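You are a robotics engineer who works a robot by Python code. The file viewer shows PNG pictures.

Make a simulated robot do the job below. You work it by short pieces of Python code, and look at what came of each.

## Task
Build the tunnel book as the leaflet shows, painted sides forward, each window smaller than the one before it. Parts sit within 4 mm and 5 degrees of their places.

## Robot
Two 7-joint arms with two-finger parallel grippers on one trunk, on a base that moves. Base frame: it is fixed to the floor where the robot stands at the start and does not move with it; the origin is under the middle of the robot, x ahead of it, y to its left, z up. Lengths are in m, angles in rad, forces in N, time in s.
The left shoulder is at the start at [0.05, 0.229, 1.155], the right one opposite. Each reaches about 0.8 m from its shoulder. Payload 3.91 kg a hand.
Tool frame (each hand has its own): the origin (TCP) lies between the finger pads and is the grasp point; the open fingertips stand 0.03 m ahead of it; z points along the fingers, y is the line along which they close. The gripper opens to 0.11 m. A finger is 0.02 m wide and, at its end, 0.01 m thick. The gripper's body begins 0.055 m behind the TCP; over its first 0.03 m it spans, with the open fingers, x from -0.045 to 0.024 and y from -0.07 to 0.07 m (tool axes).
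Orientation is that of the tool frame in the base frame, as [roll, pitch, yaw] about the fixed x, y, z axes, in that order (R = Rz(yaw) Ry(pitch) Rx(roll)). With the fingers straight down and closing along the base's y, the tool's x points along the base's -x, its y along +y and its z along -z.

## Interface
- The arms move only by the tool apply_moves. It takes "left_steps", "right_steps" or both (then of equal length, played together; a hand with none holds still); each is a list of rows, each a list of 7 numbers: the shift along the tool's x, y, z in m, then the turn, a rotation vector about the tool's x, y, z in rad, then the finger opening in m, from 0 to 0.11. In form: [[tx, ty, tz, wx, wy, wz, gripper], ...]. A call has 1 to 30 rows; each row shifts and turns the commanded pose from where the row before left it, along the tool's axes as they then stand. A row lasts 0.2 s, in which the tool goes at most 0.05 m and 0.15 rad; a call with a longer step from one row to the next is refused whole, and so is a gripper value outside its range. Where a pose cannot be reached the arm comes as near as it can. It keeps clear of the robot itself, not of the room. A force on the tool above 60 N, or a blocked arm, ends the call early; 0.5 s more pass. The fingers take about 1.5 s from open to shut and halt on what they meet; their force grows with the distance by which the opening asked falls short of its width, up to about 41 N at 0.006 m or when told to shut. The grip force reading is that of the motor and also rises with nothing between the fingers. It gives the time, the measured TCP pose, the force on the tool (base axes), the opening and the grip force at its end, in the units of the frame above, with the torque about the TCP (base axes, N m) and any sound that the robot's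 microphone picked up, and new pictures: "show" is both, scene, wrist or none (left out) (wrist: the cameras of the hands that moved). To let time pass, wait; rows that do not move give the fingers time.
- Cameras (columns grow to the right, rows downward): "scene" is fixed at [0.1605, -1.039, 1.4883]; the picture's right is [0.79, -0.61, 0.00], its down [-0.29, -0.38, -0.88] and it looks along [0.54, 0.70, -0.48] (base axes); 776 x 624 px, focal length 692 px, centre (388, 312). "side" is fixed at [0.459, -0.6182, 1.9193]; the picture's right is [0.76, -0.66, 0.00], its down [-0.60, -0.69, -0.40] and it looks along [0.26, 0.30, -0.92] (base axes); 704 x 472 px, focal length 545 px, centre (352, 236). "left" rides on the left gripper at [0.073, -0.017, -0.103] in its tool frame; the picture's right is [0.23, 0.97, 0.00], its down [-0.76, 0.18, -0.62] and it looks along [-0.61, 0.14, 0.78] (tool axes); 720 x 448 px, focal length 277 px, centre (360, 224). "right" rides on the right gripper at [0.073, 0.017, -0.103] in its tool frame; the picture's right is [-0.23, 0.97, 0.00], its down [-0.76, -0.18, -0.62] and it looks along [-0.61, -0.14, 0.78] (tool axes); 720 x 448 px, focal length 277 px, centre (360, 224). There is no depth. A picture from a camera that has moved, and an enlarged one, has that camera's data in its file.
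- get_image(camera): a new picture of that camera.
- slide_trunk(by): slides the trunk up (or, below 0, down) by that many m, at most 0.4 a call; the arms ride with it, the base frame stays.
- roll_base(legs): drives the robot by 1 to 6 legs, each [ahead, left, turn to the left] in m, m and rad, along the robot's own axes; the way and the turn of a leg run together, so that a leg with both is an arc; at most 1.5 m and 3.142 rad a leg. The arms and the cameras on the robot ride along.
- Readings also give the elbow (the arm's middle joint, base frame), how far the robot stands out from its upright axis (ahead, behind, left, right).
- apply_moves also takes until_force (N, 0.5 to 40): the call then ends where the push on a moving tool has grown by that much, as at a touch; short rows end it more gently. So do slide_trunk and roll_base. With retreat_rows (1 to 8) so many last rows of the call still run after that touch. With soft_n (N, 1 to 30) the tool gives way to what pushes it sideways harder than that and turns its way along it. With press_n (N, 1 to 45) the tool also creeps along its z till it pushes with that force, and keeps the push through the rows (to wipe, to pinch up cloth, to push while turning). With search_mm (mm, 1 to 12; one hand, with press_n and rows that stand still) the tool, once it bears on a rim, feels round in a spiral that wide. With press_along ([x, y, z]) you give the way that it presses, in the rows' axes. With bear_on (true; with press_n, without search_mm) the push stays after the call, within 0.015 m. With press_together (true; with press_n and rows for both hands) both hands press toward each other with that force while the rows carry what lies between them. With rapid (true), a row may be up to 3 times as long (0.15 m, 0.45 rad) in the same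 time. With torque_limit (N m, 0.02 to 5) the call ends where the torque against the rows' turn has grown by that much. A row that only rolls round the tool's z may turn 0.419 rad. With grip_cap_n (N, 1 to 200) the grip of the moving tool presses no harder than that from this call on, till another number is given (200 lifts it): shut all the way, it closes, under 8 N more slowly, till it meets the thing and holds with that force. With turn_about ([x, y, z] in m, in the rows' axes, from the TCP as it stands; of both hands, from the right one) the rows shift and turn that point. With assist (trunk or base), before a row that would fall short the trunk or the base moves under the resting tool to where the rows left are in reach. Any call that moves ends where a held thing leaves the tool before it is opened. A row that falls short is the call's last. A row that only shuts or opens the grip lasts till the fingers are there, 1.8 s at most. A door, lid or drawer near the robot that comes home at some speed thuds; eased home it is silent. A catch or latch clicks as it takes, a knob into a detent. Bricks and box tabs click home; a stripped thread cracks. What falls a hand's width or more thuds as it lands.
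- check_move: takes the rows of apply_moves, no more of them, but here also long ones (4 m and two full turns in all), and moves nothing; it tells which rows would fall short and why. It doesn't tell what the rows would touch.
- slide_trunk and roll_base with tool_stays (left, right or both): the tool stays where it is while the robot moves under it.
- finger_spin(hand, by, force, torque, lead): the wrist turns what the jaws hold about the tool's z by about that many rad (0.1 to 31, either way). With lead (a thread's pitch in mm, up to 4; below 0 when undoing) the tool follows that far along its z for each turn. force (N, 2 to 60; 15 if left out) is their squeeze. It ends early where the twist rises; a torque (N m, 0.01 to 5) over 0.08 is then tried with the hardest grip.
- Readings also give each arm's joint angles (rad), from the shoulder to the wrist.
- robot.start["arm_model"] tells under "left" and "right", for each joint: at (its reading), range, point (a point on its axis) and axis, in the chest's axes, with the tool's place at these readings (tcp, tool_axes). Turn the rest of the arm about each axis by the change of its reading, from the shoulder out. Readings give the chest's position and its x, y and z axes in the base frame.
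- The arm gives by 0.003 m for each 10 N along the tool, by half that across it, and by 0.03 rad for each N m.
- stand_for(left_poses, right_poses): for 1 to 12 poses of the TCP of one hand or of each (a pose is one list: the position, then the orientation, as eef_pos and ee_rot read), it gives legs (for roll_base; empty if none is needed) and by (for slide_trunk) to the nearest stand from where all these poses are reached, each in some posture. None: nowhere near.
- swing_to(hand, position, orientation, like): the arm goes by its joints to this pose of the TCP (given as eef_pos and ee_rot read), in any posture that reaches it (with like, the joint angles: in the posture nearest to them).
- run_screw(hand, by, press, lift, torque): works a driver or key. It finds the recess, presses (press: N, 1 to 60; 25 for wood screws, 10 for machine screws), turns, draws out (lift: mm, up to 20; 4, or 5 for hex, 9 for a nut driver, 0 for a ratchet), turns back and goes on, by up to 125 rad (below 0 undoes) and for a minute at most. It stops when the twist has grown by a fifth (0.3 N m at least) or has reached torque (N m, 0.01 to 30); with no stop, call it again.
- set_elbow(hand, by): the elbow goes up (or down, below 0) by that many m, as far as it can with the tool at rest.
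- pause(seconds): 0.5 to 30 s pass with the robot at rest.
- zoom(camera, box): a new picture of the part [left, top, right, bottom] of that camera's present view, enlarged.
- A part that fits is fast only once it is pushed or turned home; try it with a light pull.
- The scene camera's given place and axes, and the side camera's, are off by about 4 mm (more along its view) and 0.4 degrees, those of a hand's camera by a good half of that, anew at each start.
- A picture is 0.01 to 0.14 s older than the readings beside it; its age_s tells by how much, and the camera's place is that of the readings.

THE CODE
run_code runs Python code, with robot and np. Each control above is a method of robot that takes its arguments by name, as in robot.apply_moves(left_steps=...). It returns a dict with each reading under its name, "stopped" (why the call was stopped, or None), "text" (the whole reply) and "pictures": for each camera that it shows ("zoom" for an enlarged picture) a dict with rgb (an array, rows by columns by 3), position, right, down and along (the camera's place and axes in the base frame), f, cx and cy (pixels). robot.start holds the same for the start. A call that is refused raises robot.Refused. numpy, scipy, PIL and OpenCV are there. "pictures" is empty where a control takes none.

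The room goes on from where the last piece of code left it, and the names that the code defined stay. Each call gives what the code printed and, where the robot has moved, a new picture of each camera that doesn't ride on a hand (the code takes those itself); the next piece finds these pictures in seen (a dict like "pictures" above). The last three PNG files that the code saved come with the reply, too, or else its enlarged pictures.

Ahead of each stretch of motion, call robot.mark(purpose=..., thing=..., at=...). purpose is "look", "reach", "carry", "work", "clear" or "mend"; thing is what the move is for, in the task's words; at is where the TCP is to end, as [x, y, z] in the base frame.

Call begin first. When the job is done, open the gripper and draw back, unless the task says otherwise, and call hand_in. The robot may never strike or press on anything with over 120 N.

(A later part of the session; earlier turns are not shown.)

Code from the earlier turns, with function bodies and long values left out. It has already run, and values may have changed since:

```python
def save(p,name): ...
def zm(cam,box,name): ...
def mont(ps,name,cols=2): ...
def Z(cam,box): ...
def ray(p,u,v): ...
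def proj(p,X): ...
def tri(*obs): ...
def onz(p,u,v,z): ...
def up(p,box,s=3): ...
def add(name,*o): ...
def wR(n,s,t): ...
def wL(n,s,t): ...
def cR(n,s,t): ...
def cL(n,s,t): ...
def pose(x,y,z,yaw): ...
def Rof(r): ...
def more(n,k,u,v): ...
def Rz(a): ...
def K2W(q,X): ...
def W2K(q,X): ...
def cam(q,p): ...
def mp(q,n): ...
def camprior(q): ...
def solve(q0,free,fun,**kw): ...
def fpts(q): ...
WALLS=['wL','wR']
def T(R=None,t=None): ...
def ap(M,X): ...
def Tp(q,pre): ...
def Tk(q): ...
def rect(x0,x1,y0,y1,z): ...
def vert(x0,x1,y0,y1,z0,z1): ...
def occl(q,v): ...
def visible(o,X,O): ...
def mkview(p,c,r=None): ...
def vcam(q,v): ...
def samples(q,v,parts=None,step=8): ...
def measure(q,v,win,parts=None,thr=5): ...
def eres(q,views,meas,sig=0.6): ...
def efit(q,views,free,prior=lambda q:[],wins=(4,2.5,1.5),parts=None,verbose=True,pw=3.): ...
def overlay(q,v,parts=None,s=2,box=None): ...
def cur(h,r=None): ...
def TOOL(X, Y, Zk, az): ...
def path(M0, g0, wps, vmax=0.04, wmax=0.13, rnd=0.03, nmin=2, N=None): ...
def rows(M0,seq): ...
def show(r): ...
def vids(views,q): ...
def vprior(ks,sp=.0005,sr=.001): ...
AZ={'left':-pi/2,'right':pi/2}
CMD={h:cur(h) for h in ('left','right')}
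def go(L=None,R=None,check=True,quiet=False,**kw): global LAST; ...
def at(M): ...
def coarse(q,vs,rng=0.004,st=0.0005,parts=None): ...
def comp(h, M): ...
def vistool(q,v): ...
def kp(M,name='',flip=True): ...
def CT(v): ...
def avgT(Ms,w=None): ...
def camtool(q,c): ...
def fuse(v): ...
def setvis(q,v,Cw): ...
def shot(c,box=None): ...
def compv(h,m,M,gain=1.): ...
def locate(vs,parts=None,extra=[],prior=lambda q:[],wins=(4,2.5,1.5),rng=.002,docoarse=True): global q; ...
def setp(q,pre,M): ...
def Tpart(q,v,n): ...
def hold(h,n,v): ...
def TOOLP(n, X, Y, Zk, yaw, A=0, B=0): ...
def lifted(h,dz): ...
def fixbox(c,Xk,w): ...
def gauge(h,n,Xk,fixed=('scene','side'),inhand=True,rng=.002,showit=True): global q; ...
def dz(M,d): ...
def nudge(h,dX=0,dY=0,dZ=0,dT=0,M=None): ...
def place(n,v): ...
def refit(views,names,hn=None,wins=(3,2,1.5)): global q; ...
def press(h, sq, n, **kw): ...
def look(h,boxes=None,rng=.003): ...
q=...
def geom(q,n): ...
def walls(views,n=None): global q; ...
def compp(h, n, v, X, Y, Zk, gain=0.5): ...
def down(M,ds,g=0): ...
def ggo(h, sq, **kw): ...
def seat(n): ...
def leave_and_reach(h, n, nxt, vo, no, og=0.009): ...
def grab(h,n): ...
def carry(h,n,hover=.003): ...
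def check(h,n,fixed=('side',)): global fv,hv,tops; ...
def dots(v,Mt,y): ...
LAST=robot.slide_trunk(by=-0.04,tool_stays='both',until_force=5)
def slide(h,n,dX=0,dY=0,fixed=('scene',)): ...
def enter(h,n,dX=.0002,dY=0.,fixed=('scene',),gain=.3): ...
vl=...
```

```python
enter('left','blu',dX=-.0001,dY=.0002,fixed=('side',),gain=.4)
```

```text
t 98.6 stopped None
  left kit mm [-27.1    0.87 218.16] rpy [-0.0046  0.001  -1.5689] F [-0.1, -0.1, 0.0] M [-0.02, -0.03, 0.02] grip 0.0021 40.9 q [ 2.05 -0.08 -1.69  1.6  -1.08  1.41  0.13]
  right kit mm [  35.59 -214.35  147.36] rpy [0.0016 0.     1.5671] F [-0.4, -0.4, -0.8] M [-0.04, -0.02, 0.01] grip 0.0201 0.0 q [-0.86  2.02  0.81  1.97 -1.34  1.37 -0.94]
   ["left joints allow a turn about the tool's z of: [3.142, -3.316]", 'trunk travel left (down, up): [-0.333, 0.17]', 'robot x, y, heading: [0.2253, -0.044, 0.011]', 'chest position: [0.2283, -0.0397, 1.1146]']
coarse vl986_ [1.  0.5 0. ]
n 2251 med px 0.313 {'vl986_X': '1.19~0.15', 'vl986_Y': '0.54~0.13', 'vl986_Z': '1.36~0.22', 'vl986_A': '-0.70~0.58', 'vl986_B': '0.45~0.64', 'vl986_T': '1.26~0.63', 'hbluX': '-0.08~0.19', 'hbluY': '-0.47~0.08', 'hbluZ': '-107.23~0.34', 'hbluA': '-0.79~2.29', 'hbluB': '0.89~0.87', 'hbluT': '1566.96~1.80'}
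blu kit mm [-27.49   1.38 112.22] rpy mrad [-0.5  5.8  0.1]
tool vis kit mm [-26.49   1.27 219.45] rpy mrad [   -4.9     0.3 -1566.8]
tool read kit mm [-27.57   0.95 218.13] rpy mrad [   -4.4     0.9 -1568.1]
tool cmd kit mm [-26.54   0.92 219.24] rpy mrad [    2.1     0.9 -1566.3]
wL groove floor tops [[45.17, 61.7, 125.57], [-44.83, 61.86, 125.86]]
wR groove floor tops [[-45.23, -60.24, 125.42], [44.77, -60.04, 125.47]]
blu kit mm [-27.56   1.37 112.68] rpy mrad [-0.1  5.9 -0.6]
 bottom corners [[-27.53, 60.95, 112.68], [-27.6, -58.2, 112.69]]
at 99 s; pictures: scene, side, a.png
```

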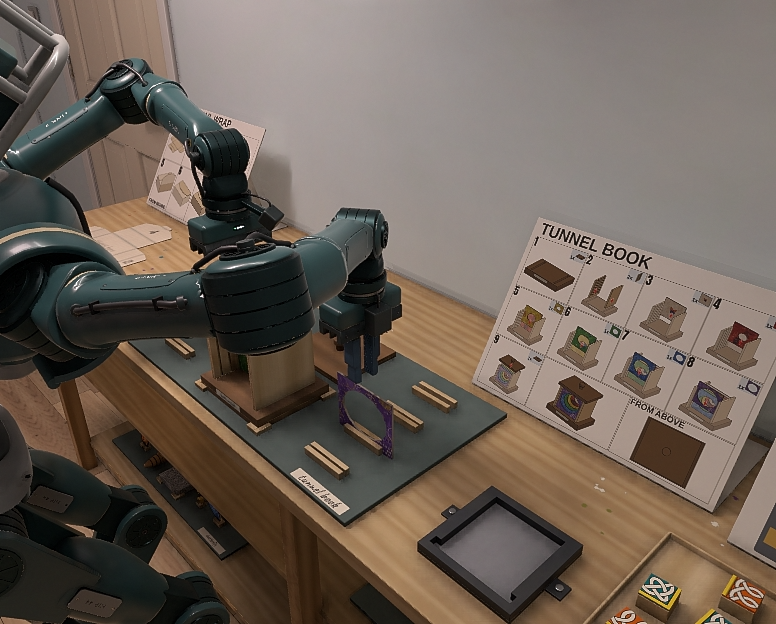

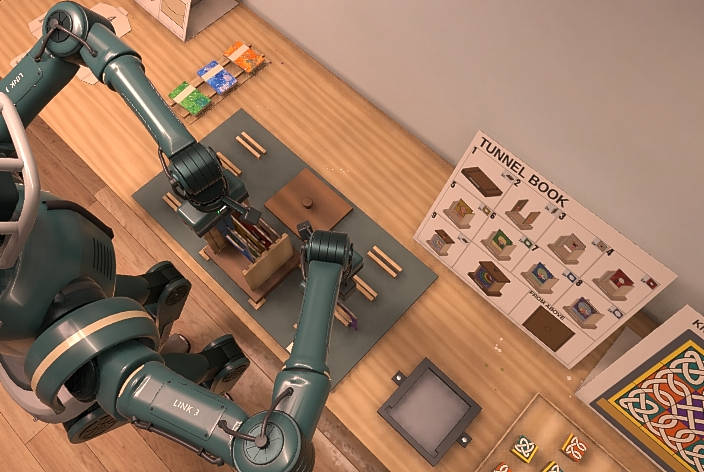

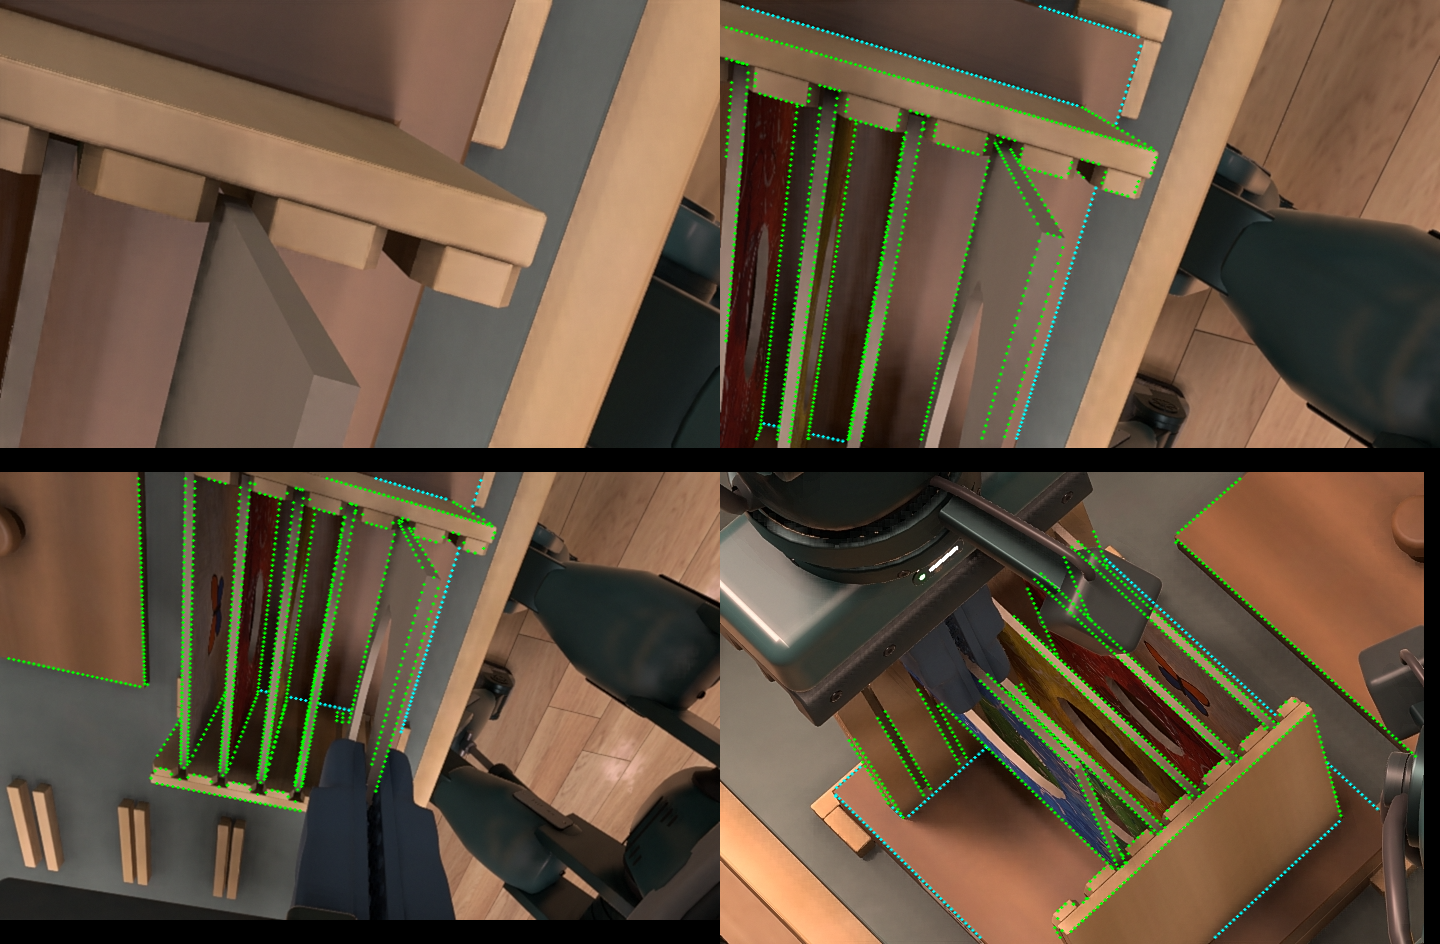

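```python
slide('left','blu',dX=.0001,dY=-.0009,fixed=('side',))
```

```text
t 103.2 stopped stopped in row 10 (left hand): the force on the tool changed by as much as was asked; the commanded pose now lies on the row's line, as far along as the tool got
  left kit mm [-27.39   1.   128.56] rpy [-0.0046  0.001  -1.5689] F [0.7, 0.1, 0.8] M [-0.02, -0.05, 0.02] grip 0.0021 40.7 q [ 1.94 -0.13 -1.84  1.65 -1.21  1.24  0.19]
  right kit mm [  35.49 -214.34  147.36] rpy [0.0016 0.     1.5671] F [0.5, 0.2, -0.9] M [0.01, 0.0, 0.03] grip 0.0201 0.1 q [-0.85  2.02  0.81  1.97 -1.33  1.37 -0.94]
   ["left joints allow a turn about the tool's z of: [3.142, -3.142]", 'trunk travel left (down, up): [-0.333, 0.17]', 'robot x, y, heading: [0.2253, -0.044, 0.011]', 'chest position: [0.2278, -0.0394, 1.1123]', "stopped in row 10 (left hand): the force on the tool changed by as much as was asked; the commanded pose now lies on the row's line, as far along as the tool got"]
coarse vl1032_ [ 0.5 -0.5  0. ]
n 1644 med px 0.226 {'vl1032_X': '0.09~0.08', 'vl1032_Y': '-0.57~0.05', 'vl1032_Z': '0.10~0.08', 'vl1032_A': '-0.29~0.37', 'vl1032_B': '-1.94~0.55', 'vl1032_T': '0.94~0.51', 'hbluX': '-0.05~0.70', 'hbluY': '-0.28~0.19', 'hbluZ': '-106.30~0.38', 'hbluA': '-1.85~4.78', 'hbluB': '0.88~2.30', 'hbluT': '1566.90~2.54'}
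blu kit mm [-27.37   0.11  21.68] rpy mrad [-1.   3.  -0.8]
tool vis kit mm [-26.87  -0.04 127.98] rpy mrad [   -2.1     0.9 -1567.7]
tool read kit mm [-27.04   0.6  127.96] rpy mrad [   -4.      1.4 -1568.6]
tool cmd kit mm [-26.44   0.02 129.64] rpy mrad [    2.1     0.9 -1566.3]
wL groove floor tops [[45.15, 61.64, 125.57], [-44.85, 61.81, 125.86]]
wR groove floor tops [[-45.14, -60.25, 125.44], [44.86, -60.04, 125.45]]
blu kit mm [-27.35   0.12  21.72] rpy mrad [-1.2  3.  -0.4]
 bottom corners [[-27.32, 59.7, 21.65], [-27.37, -59.46, 21.79]]
at 103 s; pictures: scene, side, a.png
```

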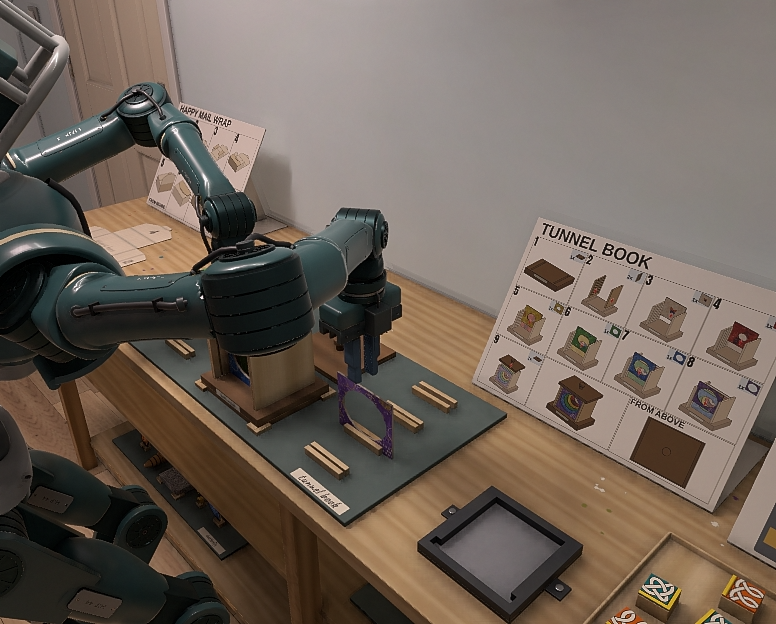

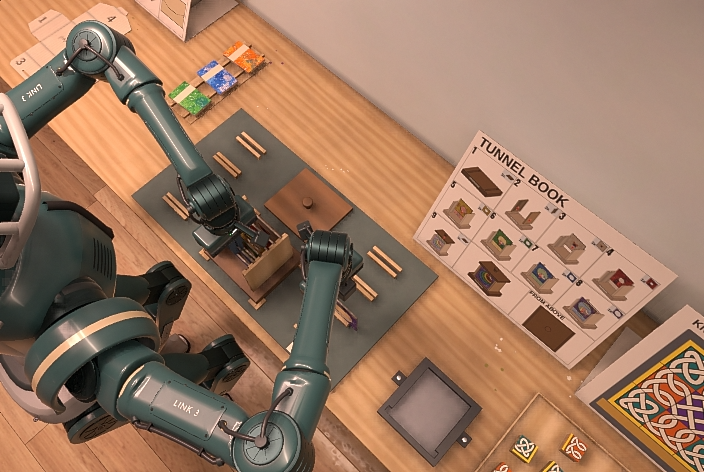

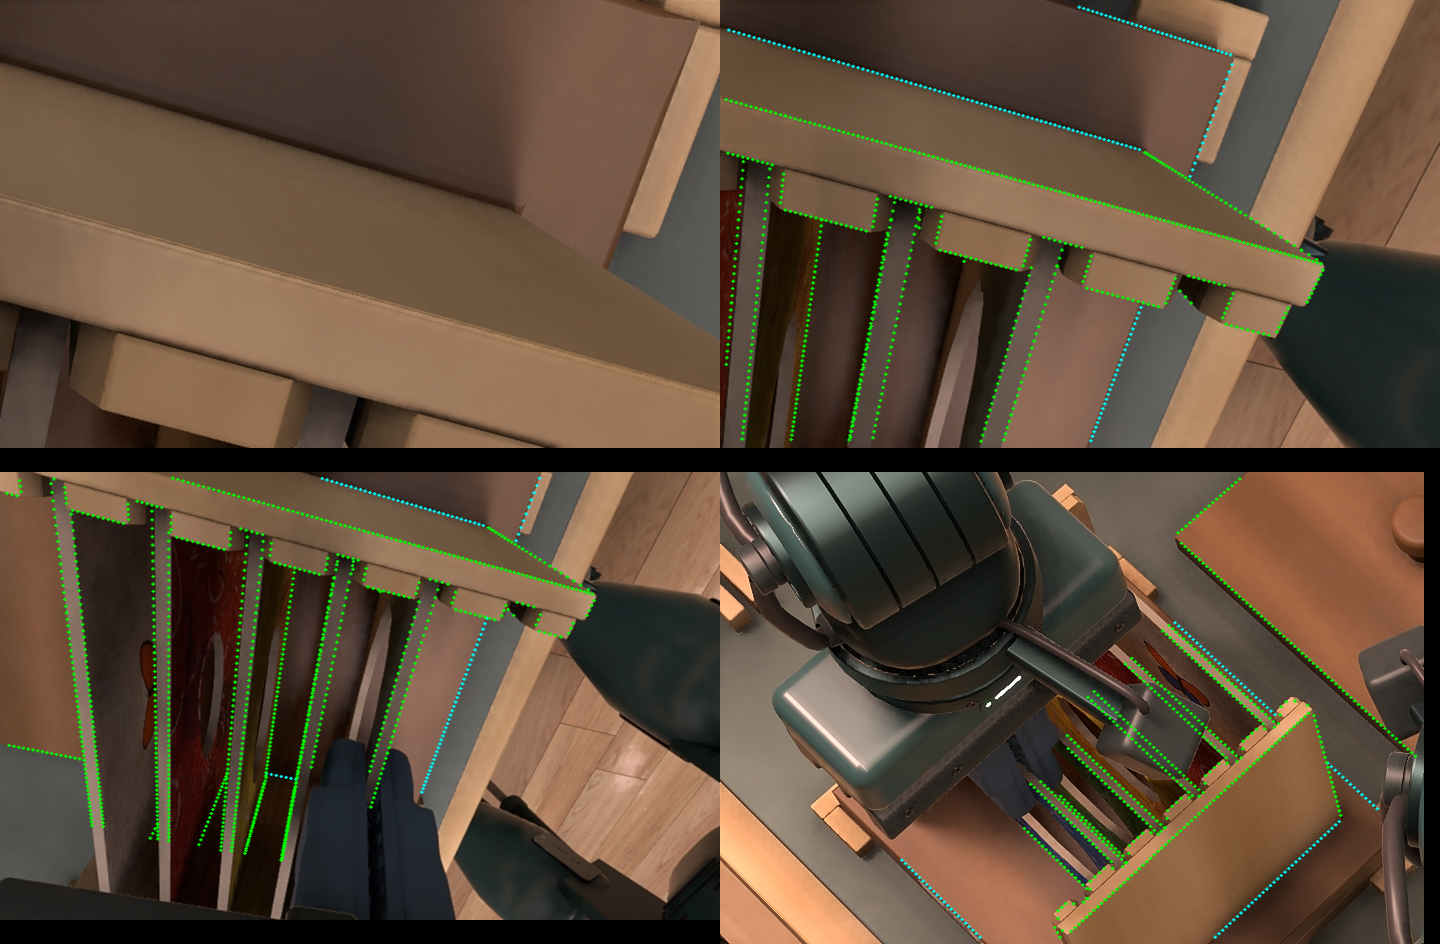

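```python
vr=look('right')
if leave_and_reach('left','blu',[(TOOL(.11,.19,.178,AZ['left']),.04)],vr[0],'pur'):
    vr=look('right'); sv=shot('side',fixbox('side',[0,0,.07],150)); sc=shot('scene',fixbox('scene',[0,0,.07],170))
    q0=dict(q); hk=[n+'_in'+s for n in WALLS for s in 'XYABT']
    q=efit(q,[sv],hk,lambda q:[(q[k]-q0.get(k,0))/(.0002 if k[-1] in 'XY' else .01 if k[-1] in 'AB' else .002) for k in hk],wins=(4,2.5,1.5))
    walls([sv]); mont([overlay(q,vr[0],s=1),overlay(q,sv,s=1)],'a.png')
```

```text
coarse vr1032_ [-0.5  1.   2. ]
n 227 med px 0.082 {'vr1032_X': '-0.80~0.28', 'vr1032_Y': '0.61~0.39', 'vr1032_Z': '0.41~0.93', 'vr1032_A': '0.39~1.81', 'vr1032_B': '-0.27~1.46', 'vr1032_T': '0.68~1.22'}
tool vis kit mm [  34.54 -213.17  147.92] rpy mrad [   0.7    0.  1568. ]
tool read kit mm [  35.2  -213.87  147.54] rpy mrad [   1.     0.4 1567.3]
tool cmd kit mm [  35.   -215.    146.32] rpy mrad [   0.     0.  1570.8]
t 106.9 stopped None
  left kit mm [108.44 191.2  176.16] rpy [-0.0066  0.004  -1.5689] F [0.2, 0.4, 0.4] M [0.01, -0.02, 0.03] grip 0.0397 0.0 q [ 1.97  0.47 -1.88  1.73 -1.23  1.41 -0.3 ]
  right kit mm [  35.59 -216.46  105.66] rpy [0.0016 0.     1.5671] F [-0.4, 1.0, 0.4] M [0.01, -0.02, -0.01] grip 0.0143 0.0 q [-0.9   2.05  0.72  1.97 -1.38  1.25 -0.94]
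   ["left joints allow a turn about the tool's z of: [2.618, -3.665]", "right joints allow a turn about the tool's z of: [4.189, -2.094]", 'trunk travel left (down, up): [-0.333, 0.17]', 'robot x, y, heading: [0.2253, -0.044, 0.011]', 'chest position: [0.2278, -0.0395, 1.1122]']
coarse vr1069_ [0. 1. 1.]
n 166 med px 0.115 {'vr1069_X': '-0.21~0.26', 'vr1069_Y': '0.80~0.30', 'vr1069_Z': '0.30~0.90', 'vr1069_A': '0.57~1.76', 'vr1069_B': '-0.34~1.49', 'vr1069_T': '0.21~1.43'}
tool vis kit mm [  35.13 -215.16  105.98] rpy mrad [   0.9    0.2 1567.9]
tool read kit mm [  35.21 -216.03  105.72] rpy mrad [   1.3    0.7 1567.7]
tool cmd kit mm [  35.46 -216.83  104.71] rpy mrad [  -0.4   -0.  1572.5]
n 806 med px 0.212 {'wL_inX': '-0.07~0.15', 'wL_inY': '60.41~0.19', 'wL_inA': '3.21~2.04', 'wL_inB': '1.95~2.02', 'wL_inT': '1569.74~1.79', 'wR_inX': '-0.06~0.18', 'wR_inY': '-60.49~0.20', 'wR_inA': '-2.97~2.31', 'wR_inB': '-0.45~1.95', 'wR_inT': '-1568.46~1.76'}
wL groove floor tops [[45.3, 60.22, 125.6], [-44.7, 60.27, 125.84]]
wR groove floor tops [[-44.69, -60.16, 125.57], [45.31, -59.95, 125.32]]
at 107 s; pictures: scene, side, a.png
```

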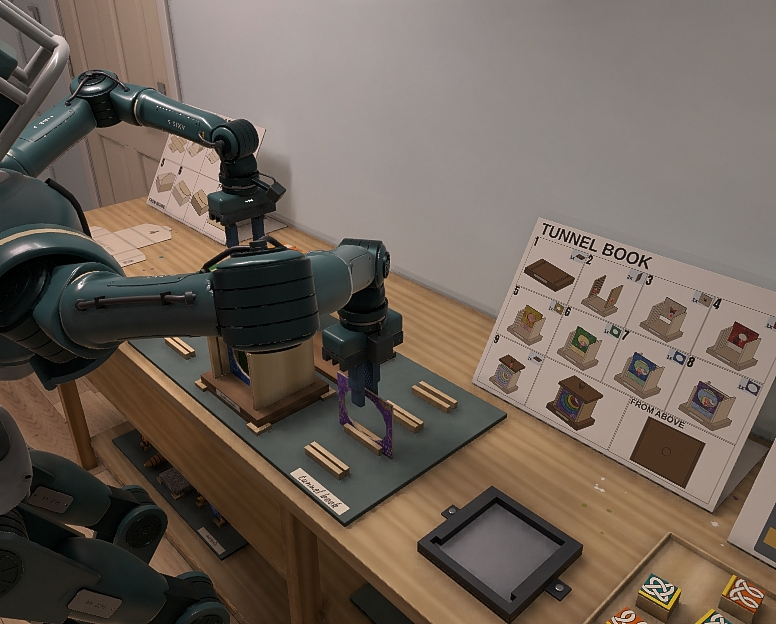

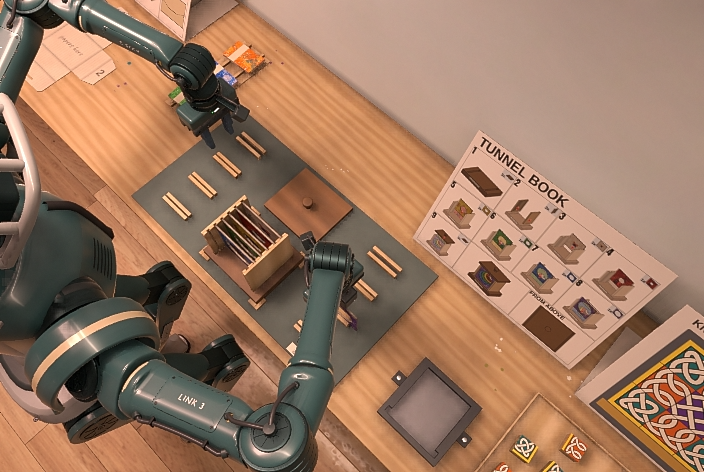

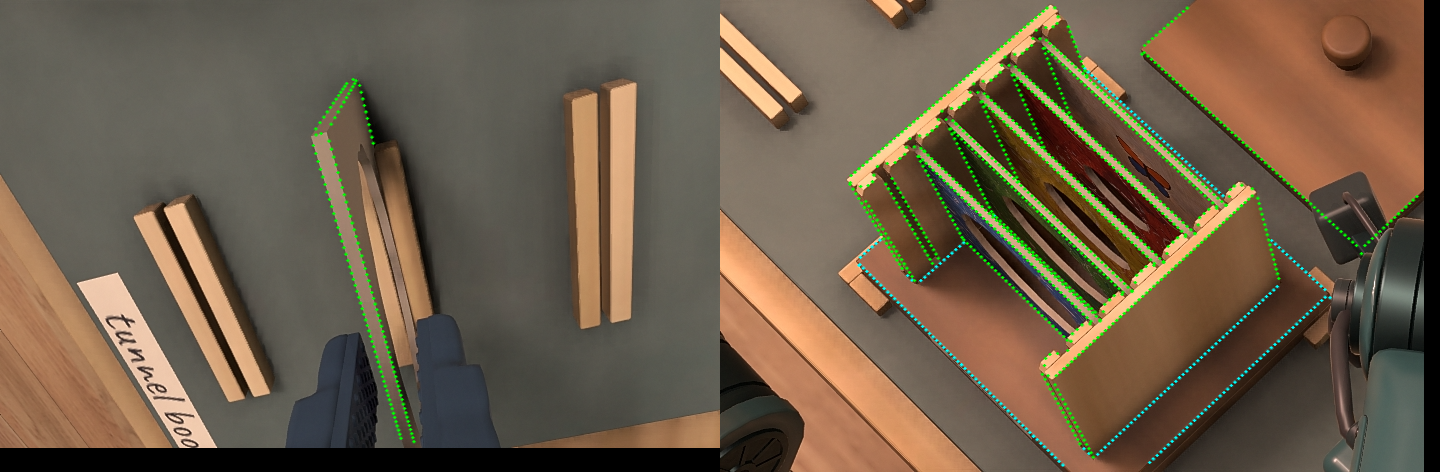

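```python
vs=grab('right','pur')
CMD['right'][:3,3]+=Rz(q['kth'])@[.0003,.0012,.001]
if LAST['right_grip_width']>.001 and carry('right','pur',hover=.005):
    check('right','pur',fixed=('scene',))
    print(robot.check_move(right_steps=rows(CMD['right'],down(CMD['right'],[0,.03,.06,.09,.114])))['text'])
```

```text
grip 0.0022 41.2 [0.5, 0.0, 0.7]
coarse vr1077_ [-1.5  0.5  0. ]
n 121 med px 0.271 {'vr1077_X': '-1.49~0.28', 'vr1077_Y': '0.33~0.33', 'vr1077_Z': '0.38~0.95', 'vr1077_A': '-0.03~1.84', 'vr1077_B': '-0.22~1.85', 'vr1077_T': '0.89~1.79'}
pur kit mm [  35.3  -215.23   -0.15] rpy mrad [ 0.5  6.7 -4.9]
in hand pur {'X': 0.91, 'Y': 0.76, 'Z': -107.34, 'A': 0.33, 'B': 5.65, 'T': -1572.38}
[[35, -215, 8], [35, -215, 31], [35, -212, 60], [32, -200, 86], [29, -186, 111], [25, -172, 135], [16, -149, 143], [5, -122, 145], [-7, -95, 147], [-18, -68, 148], [-29, -42, 150], [-40, -15, 151], [-45, -2, 144], [-45, 0, 137], [-45, 0, 134], [-45, 0, 132], [-45, 0, 131]]
t 111.4 stopped None
  left kit mm [108.44 191.2  176.16] rpy [-0.0046  0.008  -1.5699] F [0.6, -0.6, 0.0] M [0.0, 0.0, 0.02] grip 0.0397 0.1 q [ 1.97  0.47 -1.88  1.73 -1.23  1.41 -0.3 ]
  right kit mm [-44.54   2.42 239.16] rpy [-0.0016  0.003   1.5671] F [-0.6, -0.4, 0.3] M [-0.01, -0.01, 0.01] grip 0.0022 41.1 q [-0.72  2.51  1.15  2.21 -0.95  1.32 -0.31]
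   ["right joints allow a turn about the tool's z of: [3.316, -2.793]", 'trunk travel left (down, up): [-0.333, 0.17]', 'robot x, y, heading: [0.2253, -0.044, 0.011]', 'chest position: [0.2276, -0.0392, 1.1107]']
coarse vr1114_ [0. 0. 0.]
n 2304 med px 0.233 {'vr1114_X': '0.13~0.16', 'vr1114_Y': '0.14~0.16', 'vr1114_Z': '-0.03~0.20', 'vr1114_A': '0.08~0.65', 'vr1114_B': '0.16~0.70', 'vr1114_T': '0.18~0.62', 'hpurX': '0.90~0.13', 'hpurY': '0.28~0.07', 'hpurZ': '-106.80~0.21', 'hpurA': '-0.56~1.53', 'hpurB': '1.16~0.79', 'hpurT': '-1574.32~0.97'}
pur kit mm [-44.42   2.13 132.2 ] rpy mrad [-3.7  0.3 -6.4]
tool vis kit mm [-44.23   1.57 239.01] rpy mrad [  -0.8    3.2 1567.9]
tool read kit mm [-44.38   1.44 239.04] rpy mrad [  -1.     3.3 1567.7]
tool cmd kit mm [-44.85  -0.87 237.87] rpy mrad [  -5.7    0.3 1572.4]
wL groove floor tops [[45.29, 60.17, 125.63], [-44.71, 60.3, 125.81]]
wR groove floor tops [[-44.83, -60.31, 125.52], [45.17, -60.17, 125.37]]
pur kit mm [-44.41   2.11 132.23] rpy mrad [-3.6 -0.3 -6.4]
 bottom corners [[-44.03, 61.69, 132.02], [-44.79, -57.46, 132.44]]
every row is in reach
at 111 s; pictures: scene, side, a.png
```

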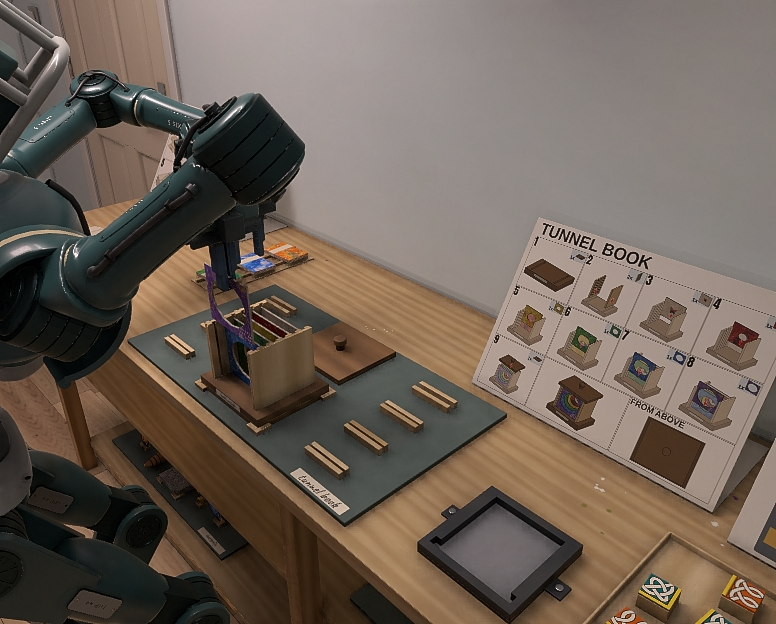

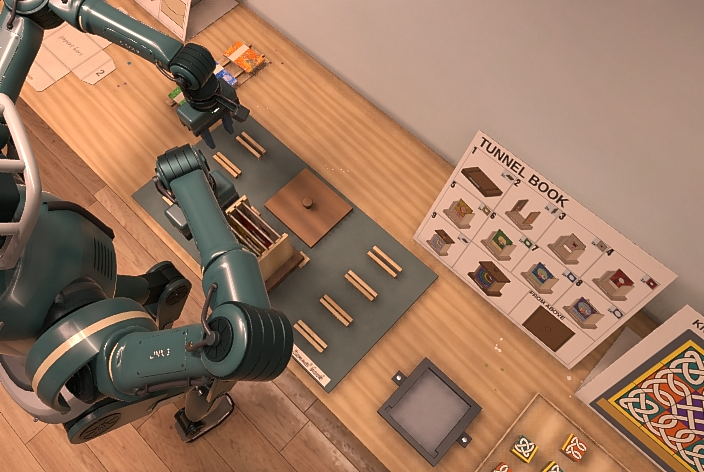

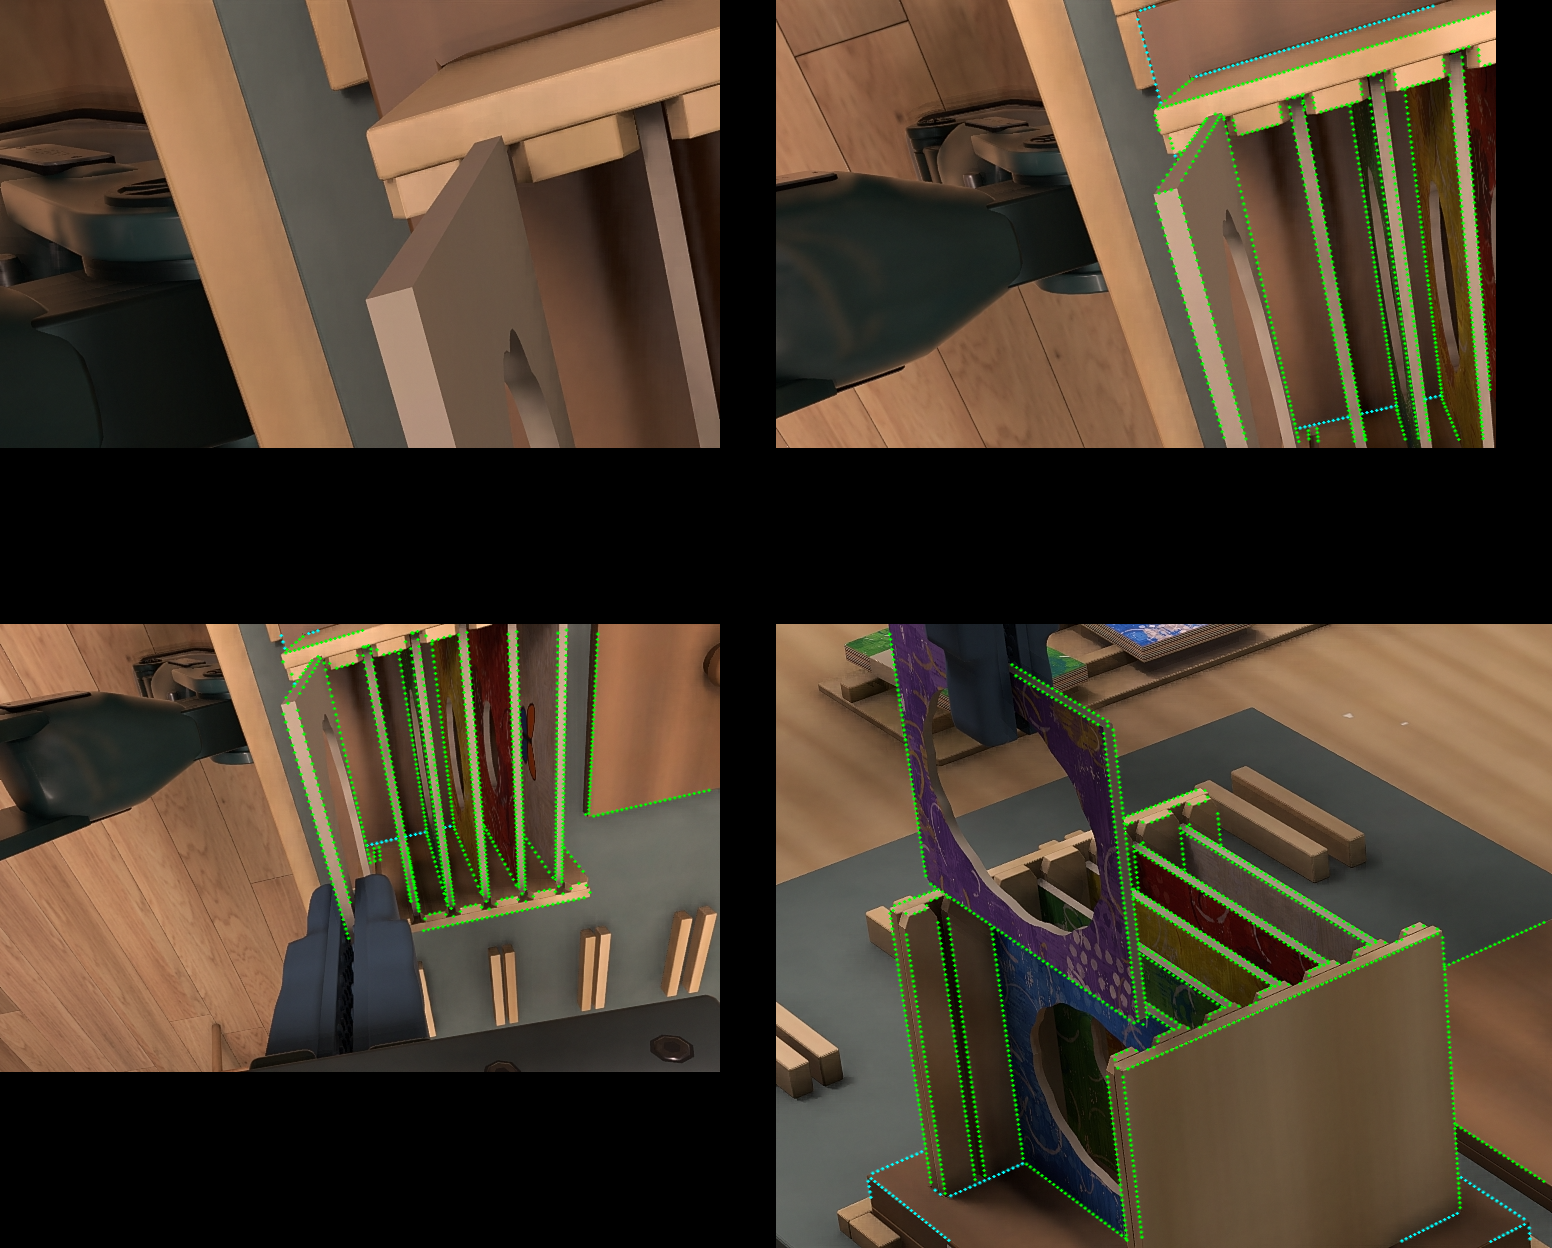

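```python
enter('right','pur',dX=.0003,dY=.0003,gain=.5)
```

```text
t 113.1 stopped None
  left kit mm [108.43 191.1  176.16] rpy [-0.0046  0.008  -1.5699] F [-0.3, -0.1, 0.1] M [0.01, -0.01, 0.02] grip 0.0397 0.1 q [ 1.97  0.47 -1.88  1.73 -1.23  1.41 -0.3 ]
  right kit mm [-44.33  -2.83 218.66] rpy [0.0006 0.001  1.5671] F [-0.9, 0.9, -0.6] M [-0.02, -0.01, -0.02] grip 0.0022 41.4 q [-0.77  2.5   1.13  2.25 -1.01  1.28 -0.28]
   ["right joints allow a turn about the tool's z of: [3.316, -2.793]", 'trunk travel left (down, up): [-0.333, 0.17]', 'robot x, y, heading: [0.2253, -0.044, 0.011]', 'chest position: [0.2281, -0.0401, 1.1127]']
coarse vr1131_ [0.5 0.5 0. ]
n 2256 med px 0.247 {'vr1131_X': '0.19~0.16', 'vr1131_Y': '0.70~0.14', 'vr1131_Z': '0.63~0.19', 'vr1131_A': '-0.71~0.64', 'vr1131_B': '-0.45~0.72', 'vr1131_T': '0.32~0.62', 'hpurX': '0.93~0.13', 'hpurY': '0.27~0.07', 'hpurZ': '-106.53~0.20', 'hpurA': '-0.51~1.57', 'hpurB': '1.63~0.75', 'hpurT': '-1573.64~0.98'}
pur kit mm [-44.82  -1.   113.28] rpy mrad [-3.4  1.7 -5.5]
tool vis kit mm [-44.54  -1.62 219.81] rpy mrad [   0.1    2.9 1568.1]
tool read kit mm [-44.85  -2.22 219.13] rpy mrad [   0.5    2.2 1567.8]
tool cmd kit mm [-45.12  -2.88 219.16] rpy mrad [  -5.5   -1.5 1575.6]
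wL groove floor tops [[45.32, 60.09, 125.65], [-44.68, 60.24, 125.8]]
wR groove floor tops [[-44.88, -60.78, 125.5], [45.12, -60.7, 125.39]]
pur kit mm [-44.83  -1.06 113.34] rpy mrad [-2.6  1.  -5.6]
 bottom corners [[-44.49, 58.51, 113.18], [-45.16, -60.64, 113.49]]
at 113 s; pictures: scene, side, a.png
```

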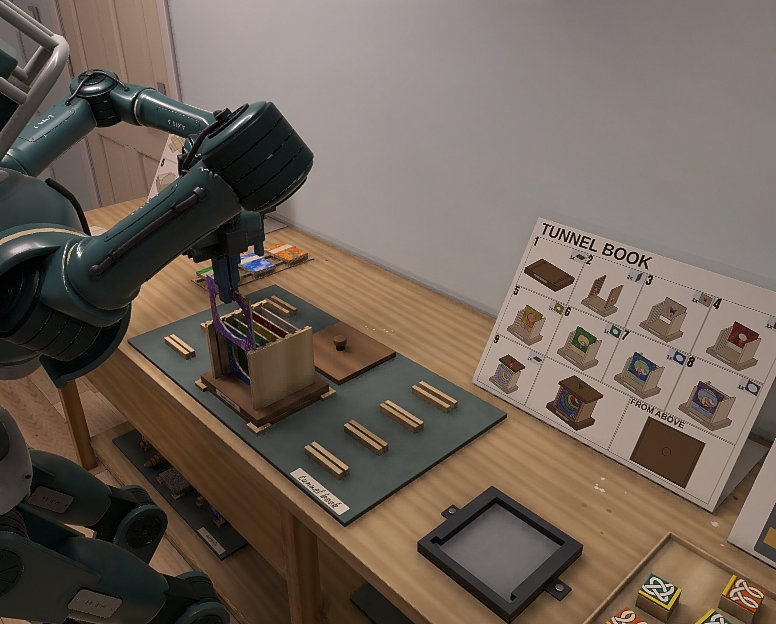

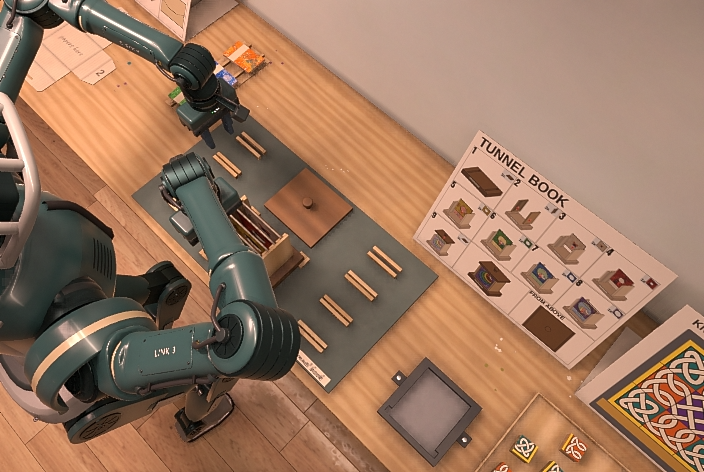

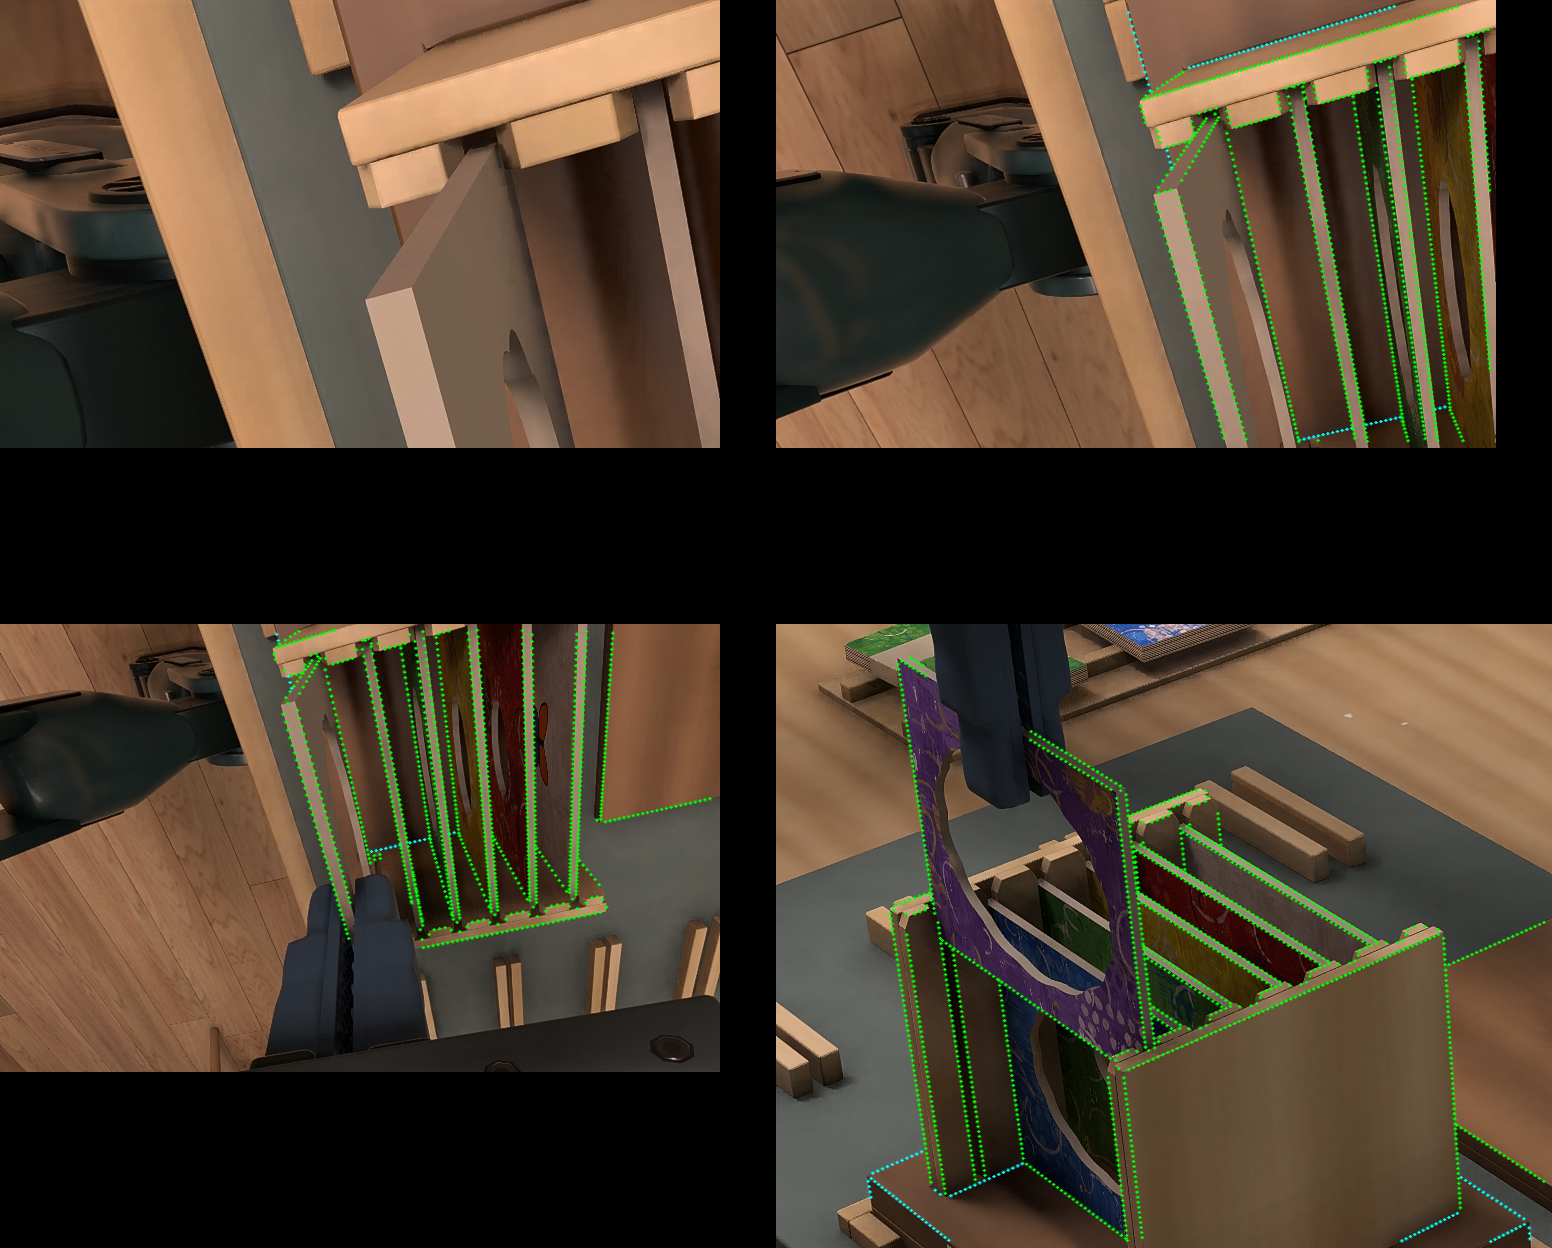

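```python
slide('right','pur',dX=0,dY=.0007)
```

```text
t 117.9 stopped stopped in row 11 (right hand): the force on the tool changed by as much as was asked; the commanded pose now lies on the row's line, as far along as the tool got
  left kit mm [108.34 191.21 176.06] rpy [-0.0046  0.008  -1.5699] F [-0.1, 0.1, 0.3] M [0.02, -0.03, 0.01] grip 0.0397 0.1 q [ 1.97  0.47 -1.88  1.73 -1.24  1.41 -0.3 ]
  right kit mm [-46.2   -1.35 128.56] rpy [-0.0066  0.      1.5691] F [-0.2, 0.1, 0.1] M [-0.02, 0.02, 0.0] grip 0.0022 41.5 q [-0.94  2.56  0.98  2.32 -1.31  1.08 -0.14]
   ["right joints allow a turn about the tool's z of: [3.142, -2.793]", 'trunk travel left (down, up): [-0.334, 0.169]', 'robot x, y, heading: [0.2253, -0.044, 0.011]', 'chest position: [0.2279, -0.0398, 1.1133]', "stopped in row 11 (right hand): the force on the tool changed by as much as was asked; the commanded pose now lies on the row's line, as far along as the tool got"]
coarse vr1179_ [1.  0.5 0. ]
n 1599 med px 0.244 {'vr1179_X': '0.89~0.09', 'vr1179_Y': '0.20~0.06', 'vr1179_Z': '0.56~0.09', 'vr1179_A': '1.70~0.43', 'vr1179_B': '0.06~0.63', 'vr1179_T': '1.18~0.66', 'hpurX': '0.94~0.70', 'hpurY': '0.56~0.14', 'hpurZ': '-106.70~0.23', 'hpurA': '-1.25~4.19', 'hpurB': '4.47~1.44', 'hpurT': '-1574.49~2.05'}
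pur kit mm [-44.59  -0.08  21.91] rpy mrad [-0.4 -1.6 -4.2]
tool vis kit mm [-44.68  -1.11 128.61] rpy mrad [  -6.    -0.9 1570.3]
tool read kit mm [-45.67  -1.39 128.17] rpy mrad [  -5.9    0.8 1569.1]
tool cmd kit mm [-45.12  -2.18 129.06] rpy mrad [  -5.5   -1.5 1575.6]
wL groove floor tops [[45.36, 60.37, 125.65], [-44.64, 60.45, 125.79]]
wR groove floor tops [[-44.91, -59.66, 125.49], [45.09, -59.63, 125.39]]
pur kit mm [-44.58  -0.07  21.92] rpy mrad [-2.6 -2.3 -4.6]
 bottom corners [[-44.3, 59.5, 21.77], [-44.85, -59.65, 22.08]]
at 118 s; pictures: scene, side, a.png
```

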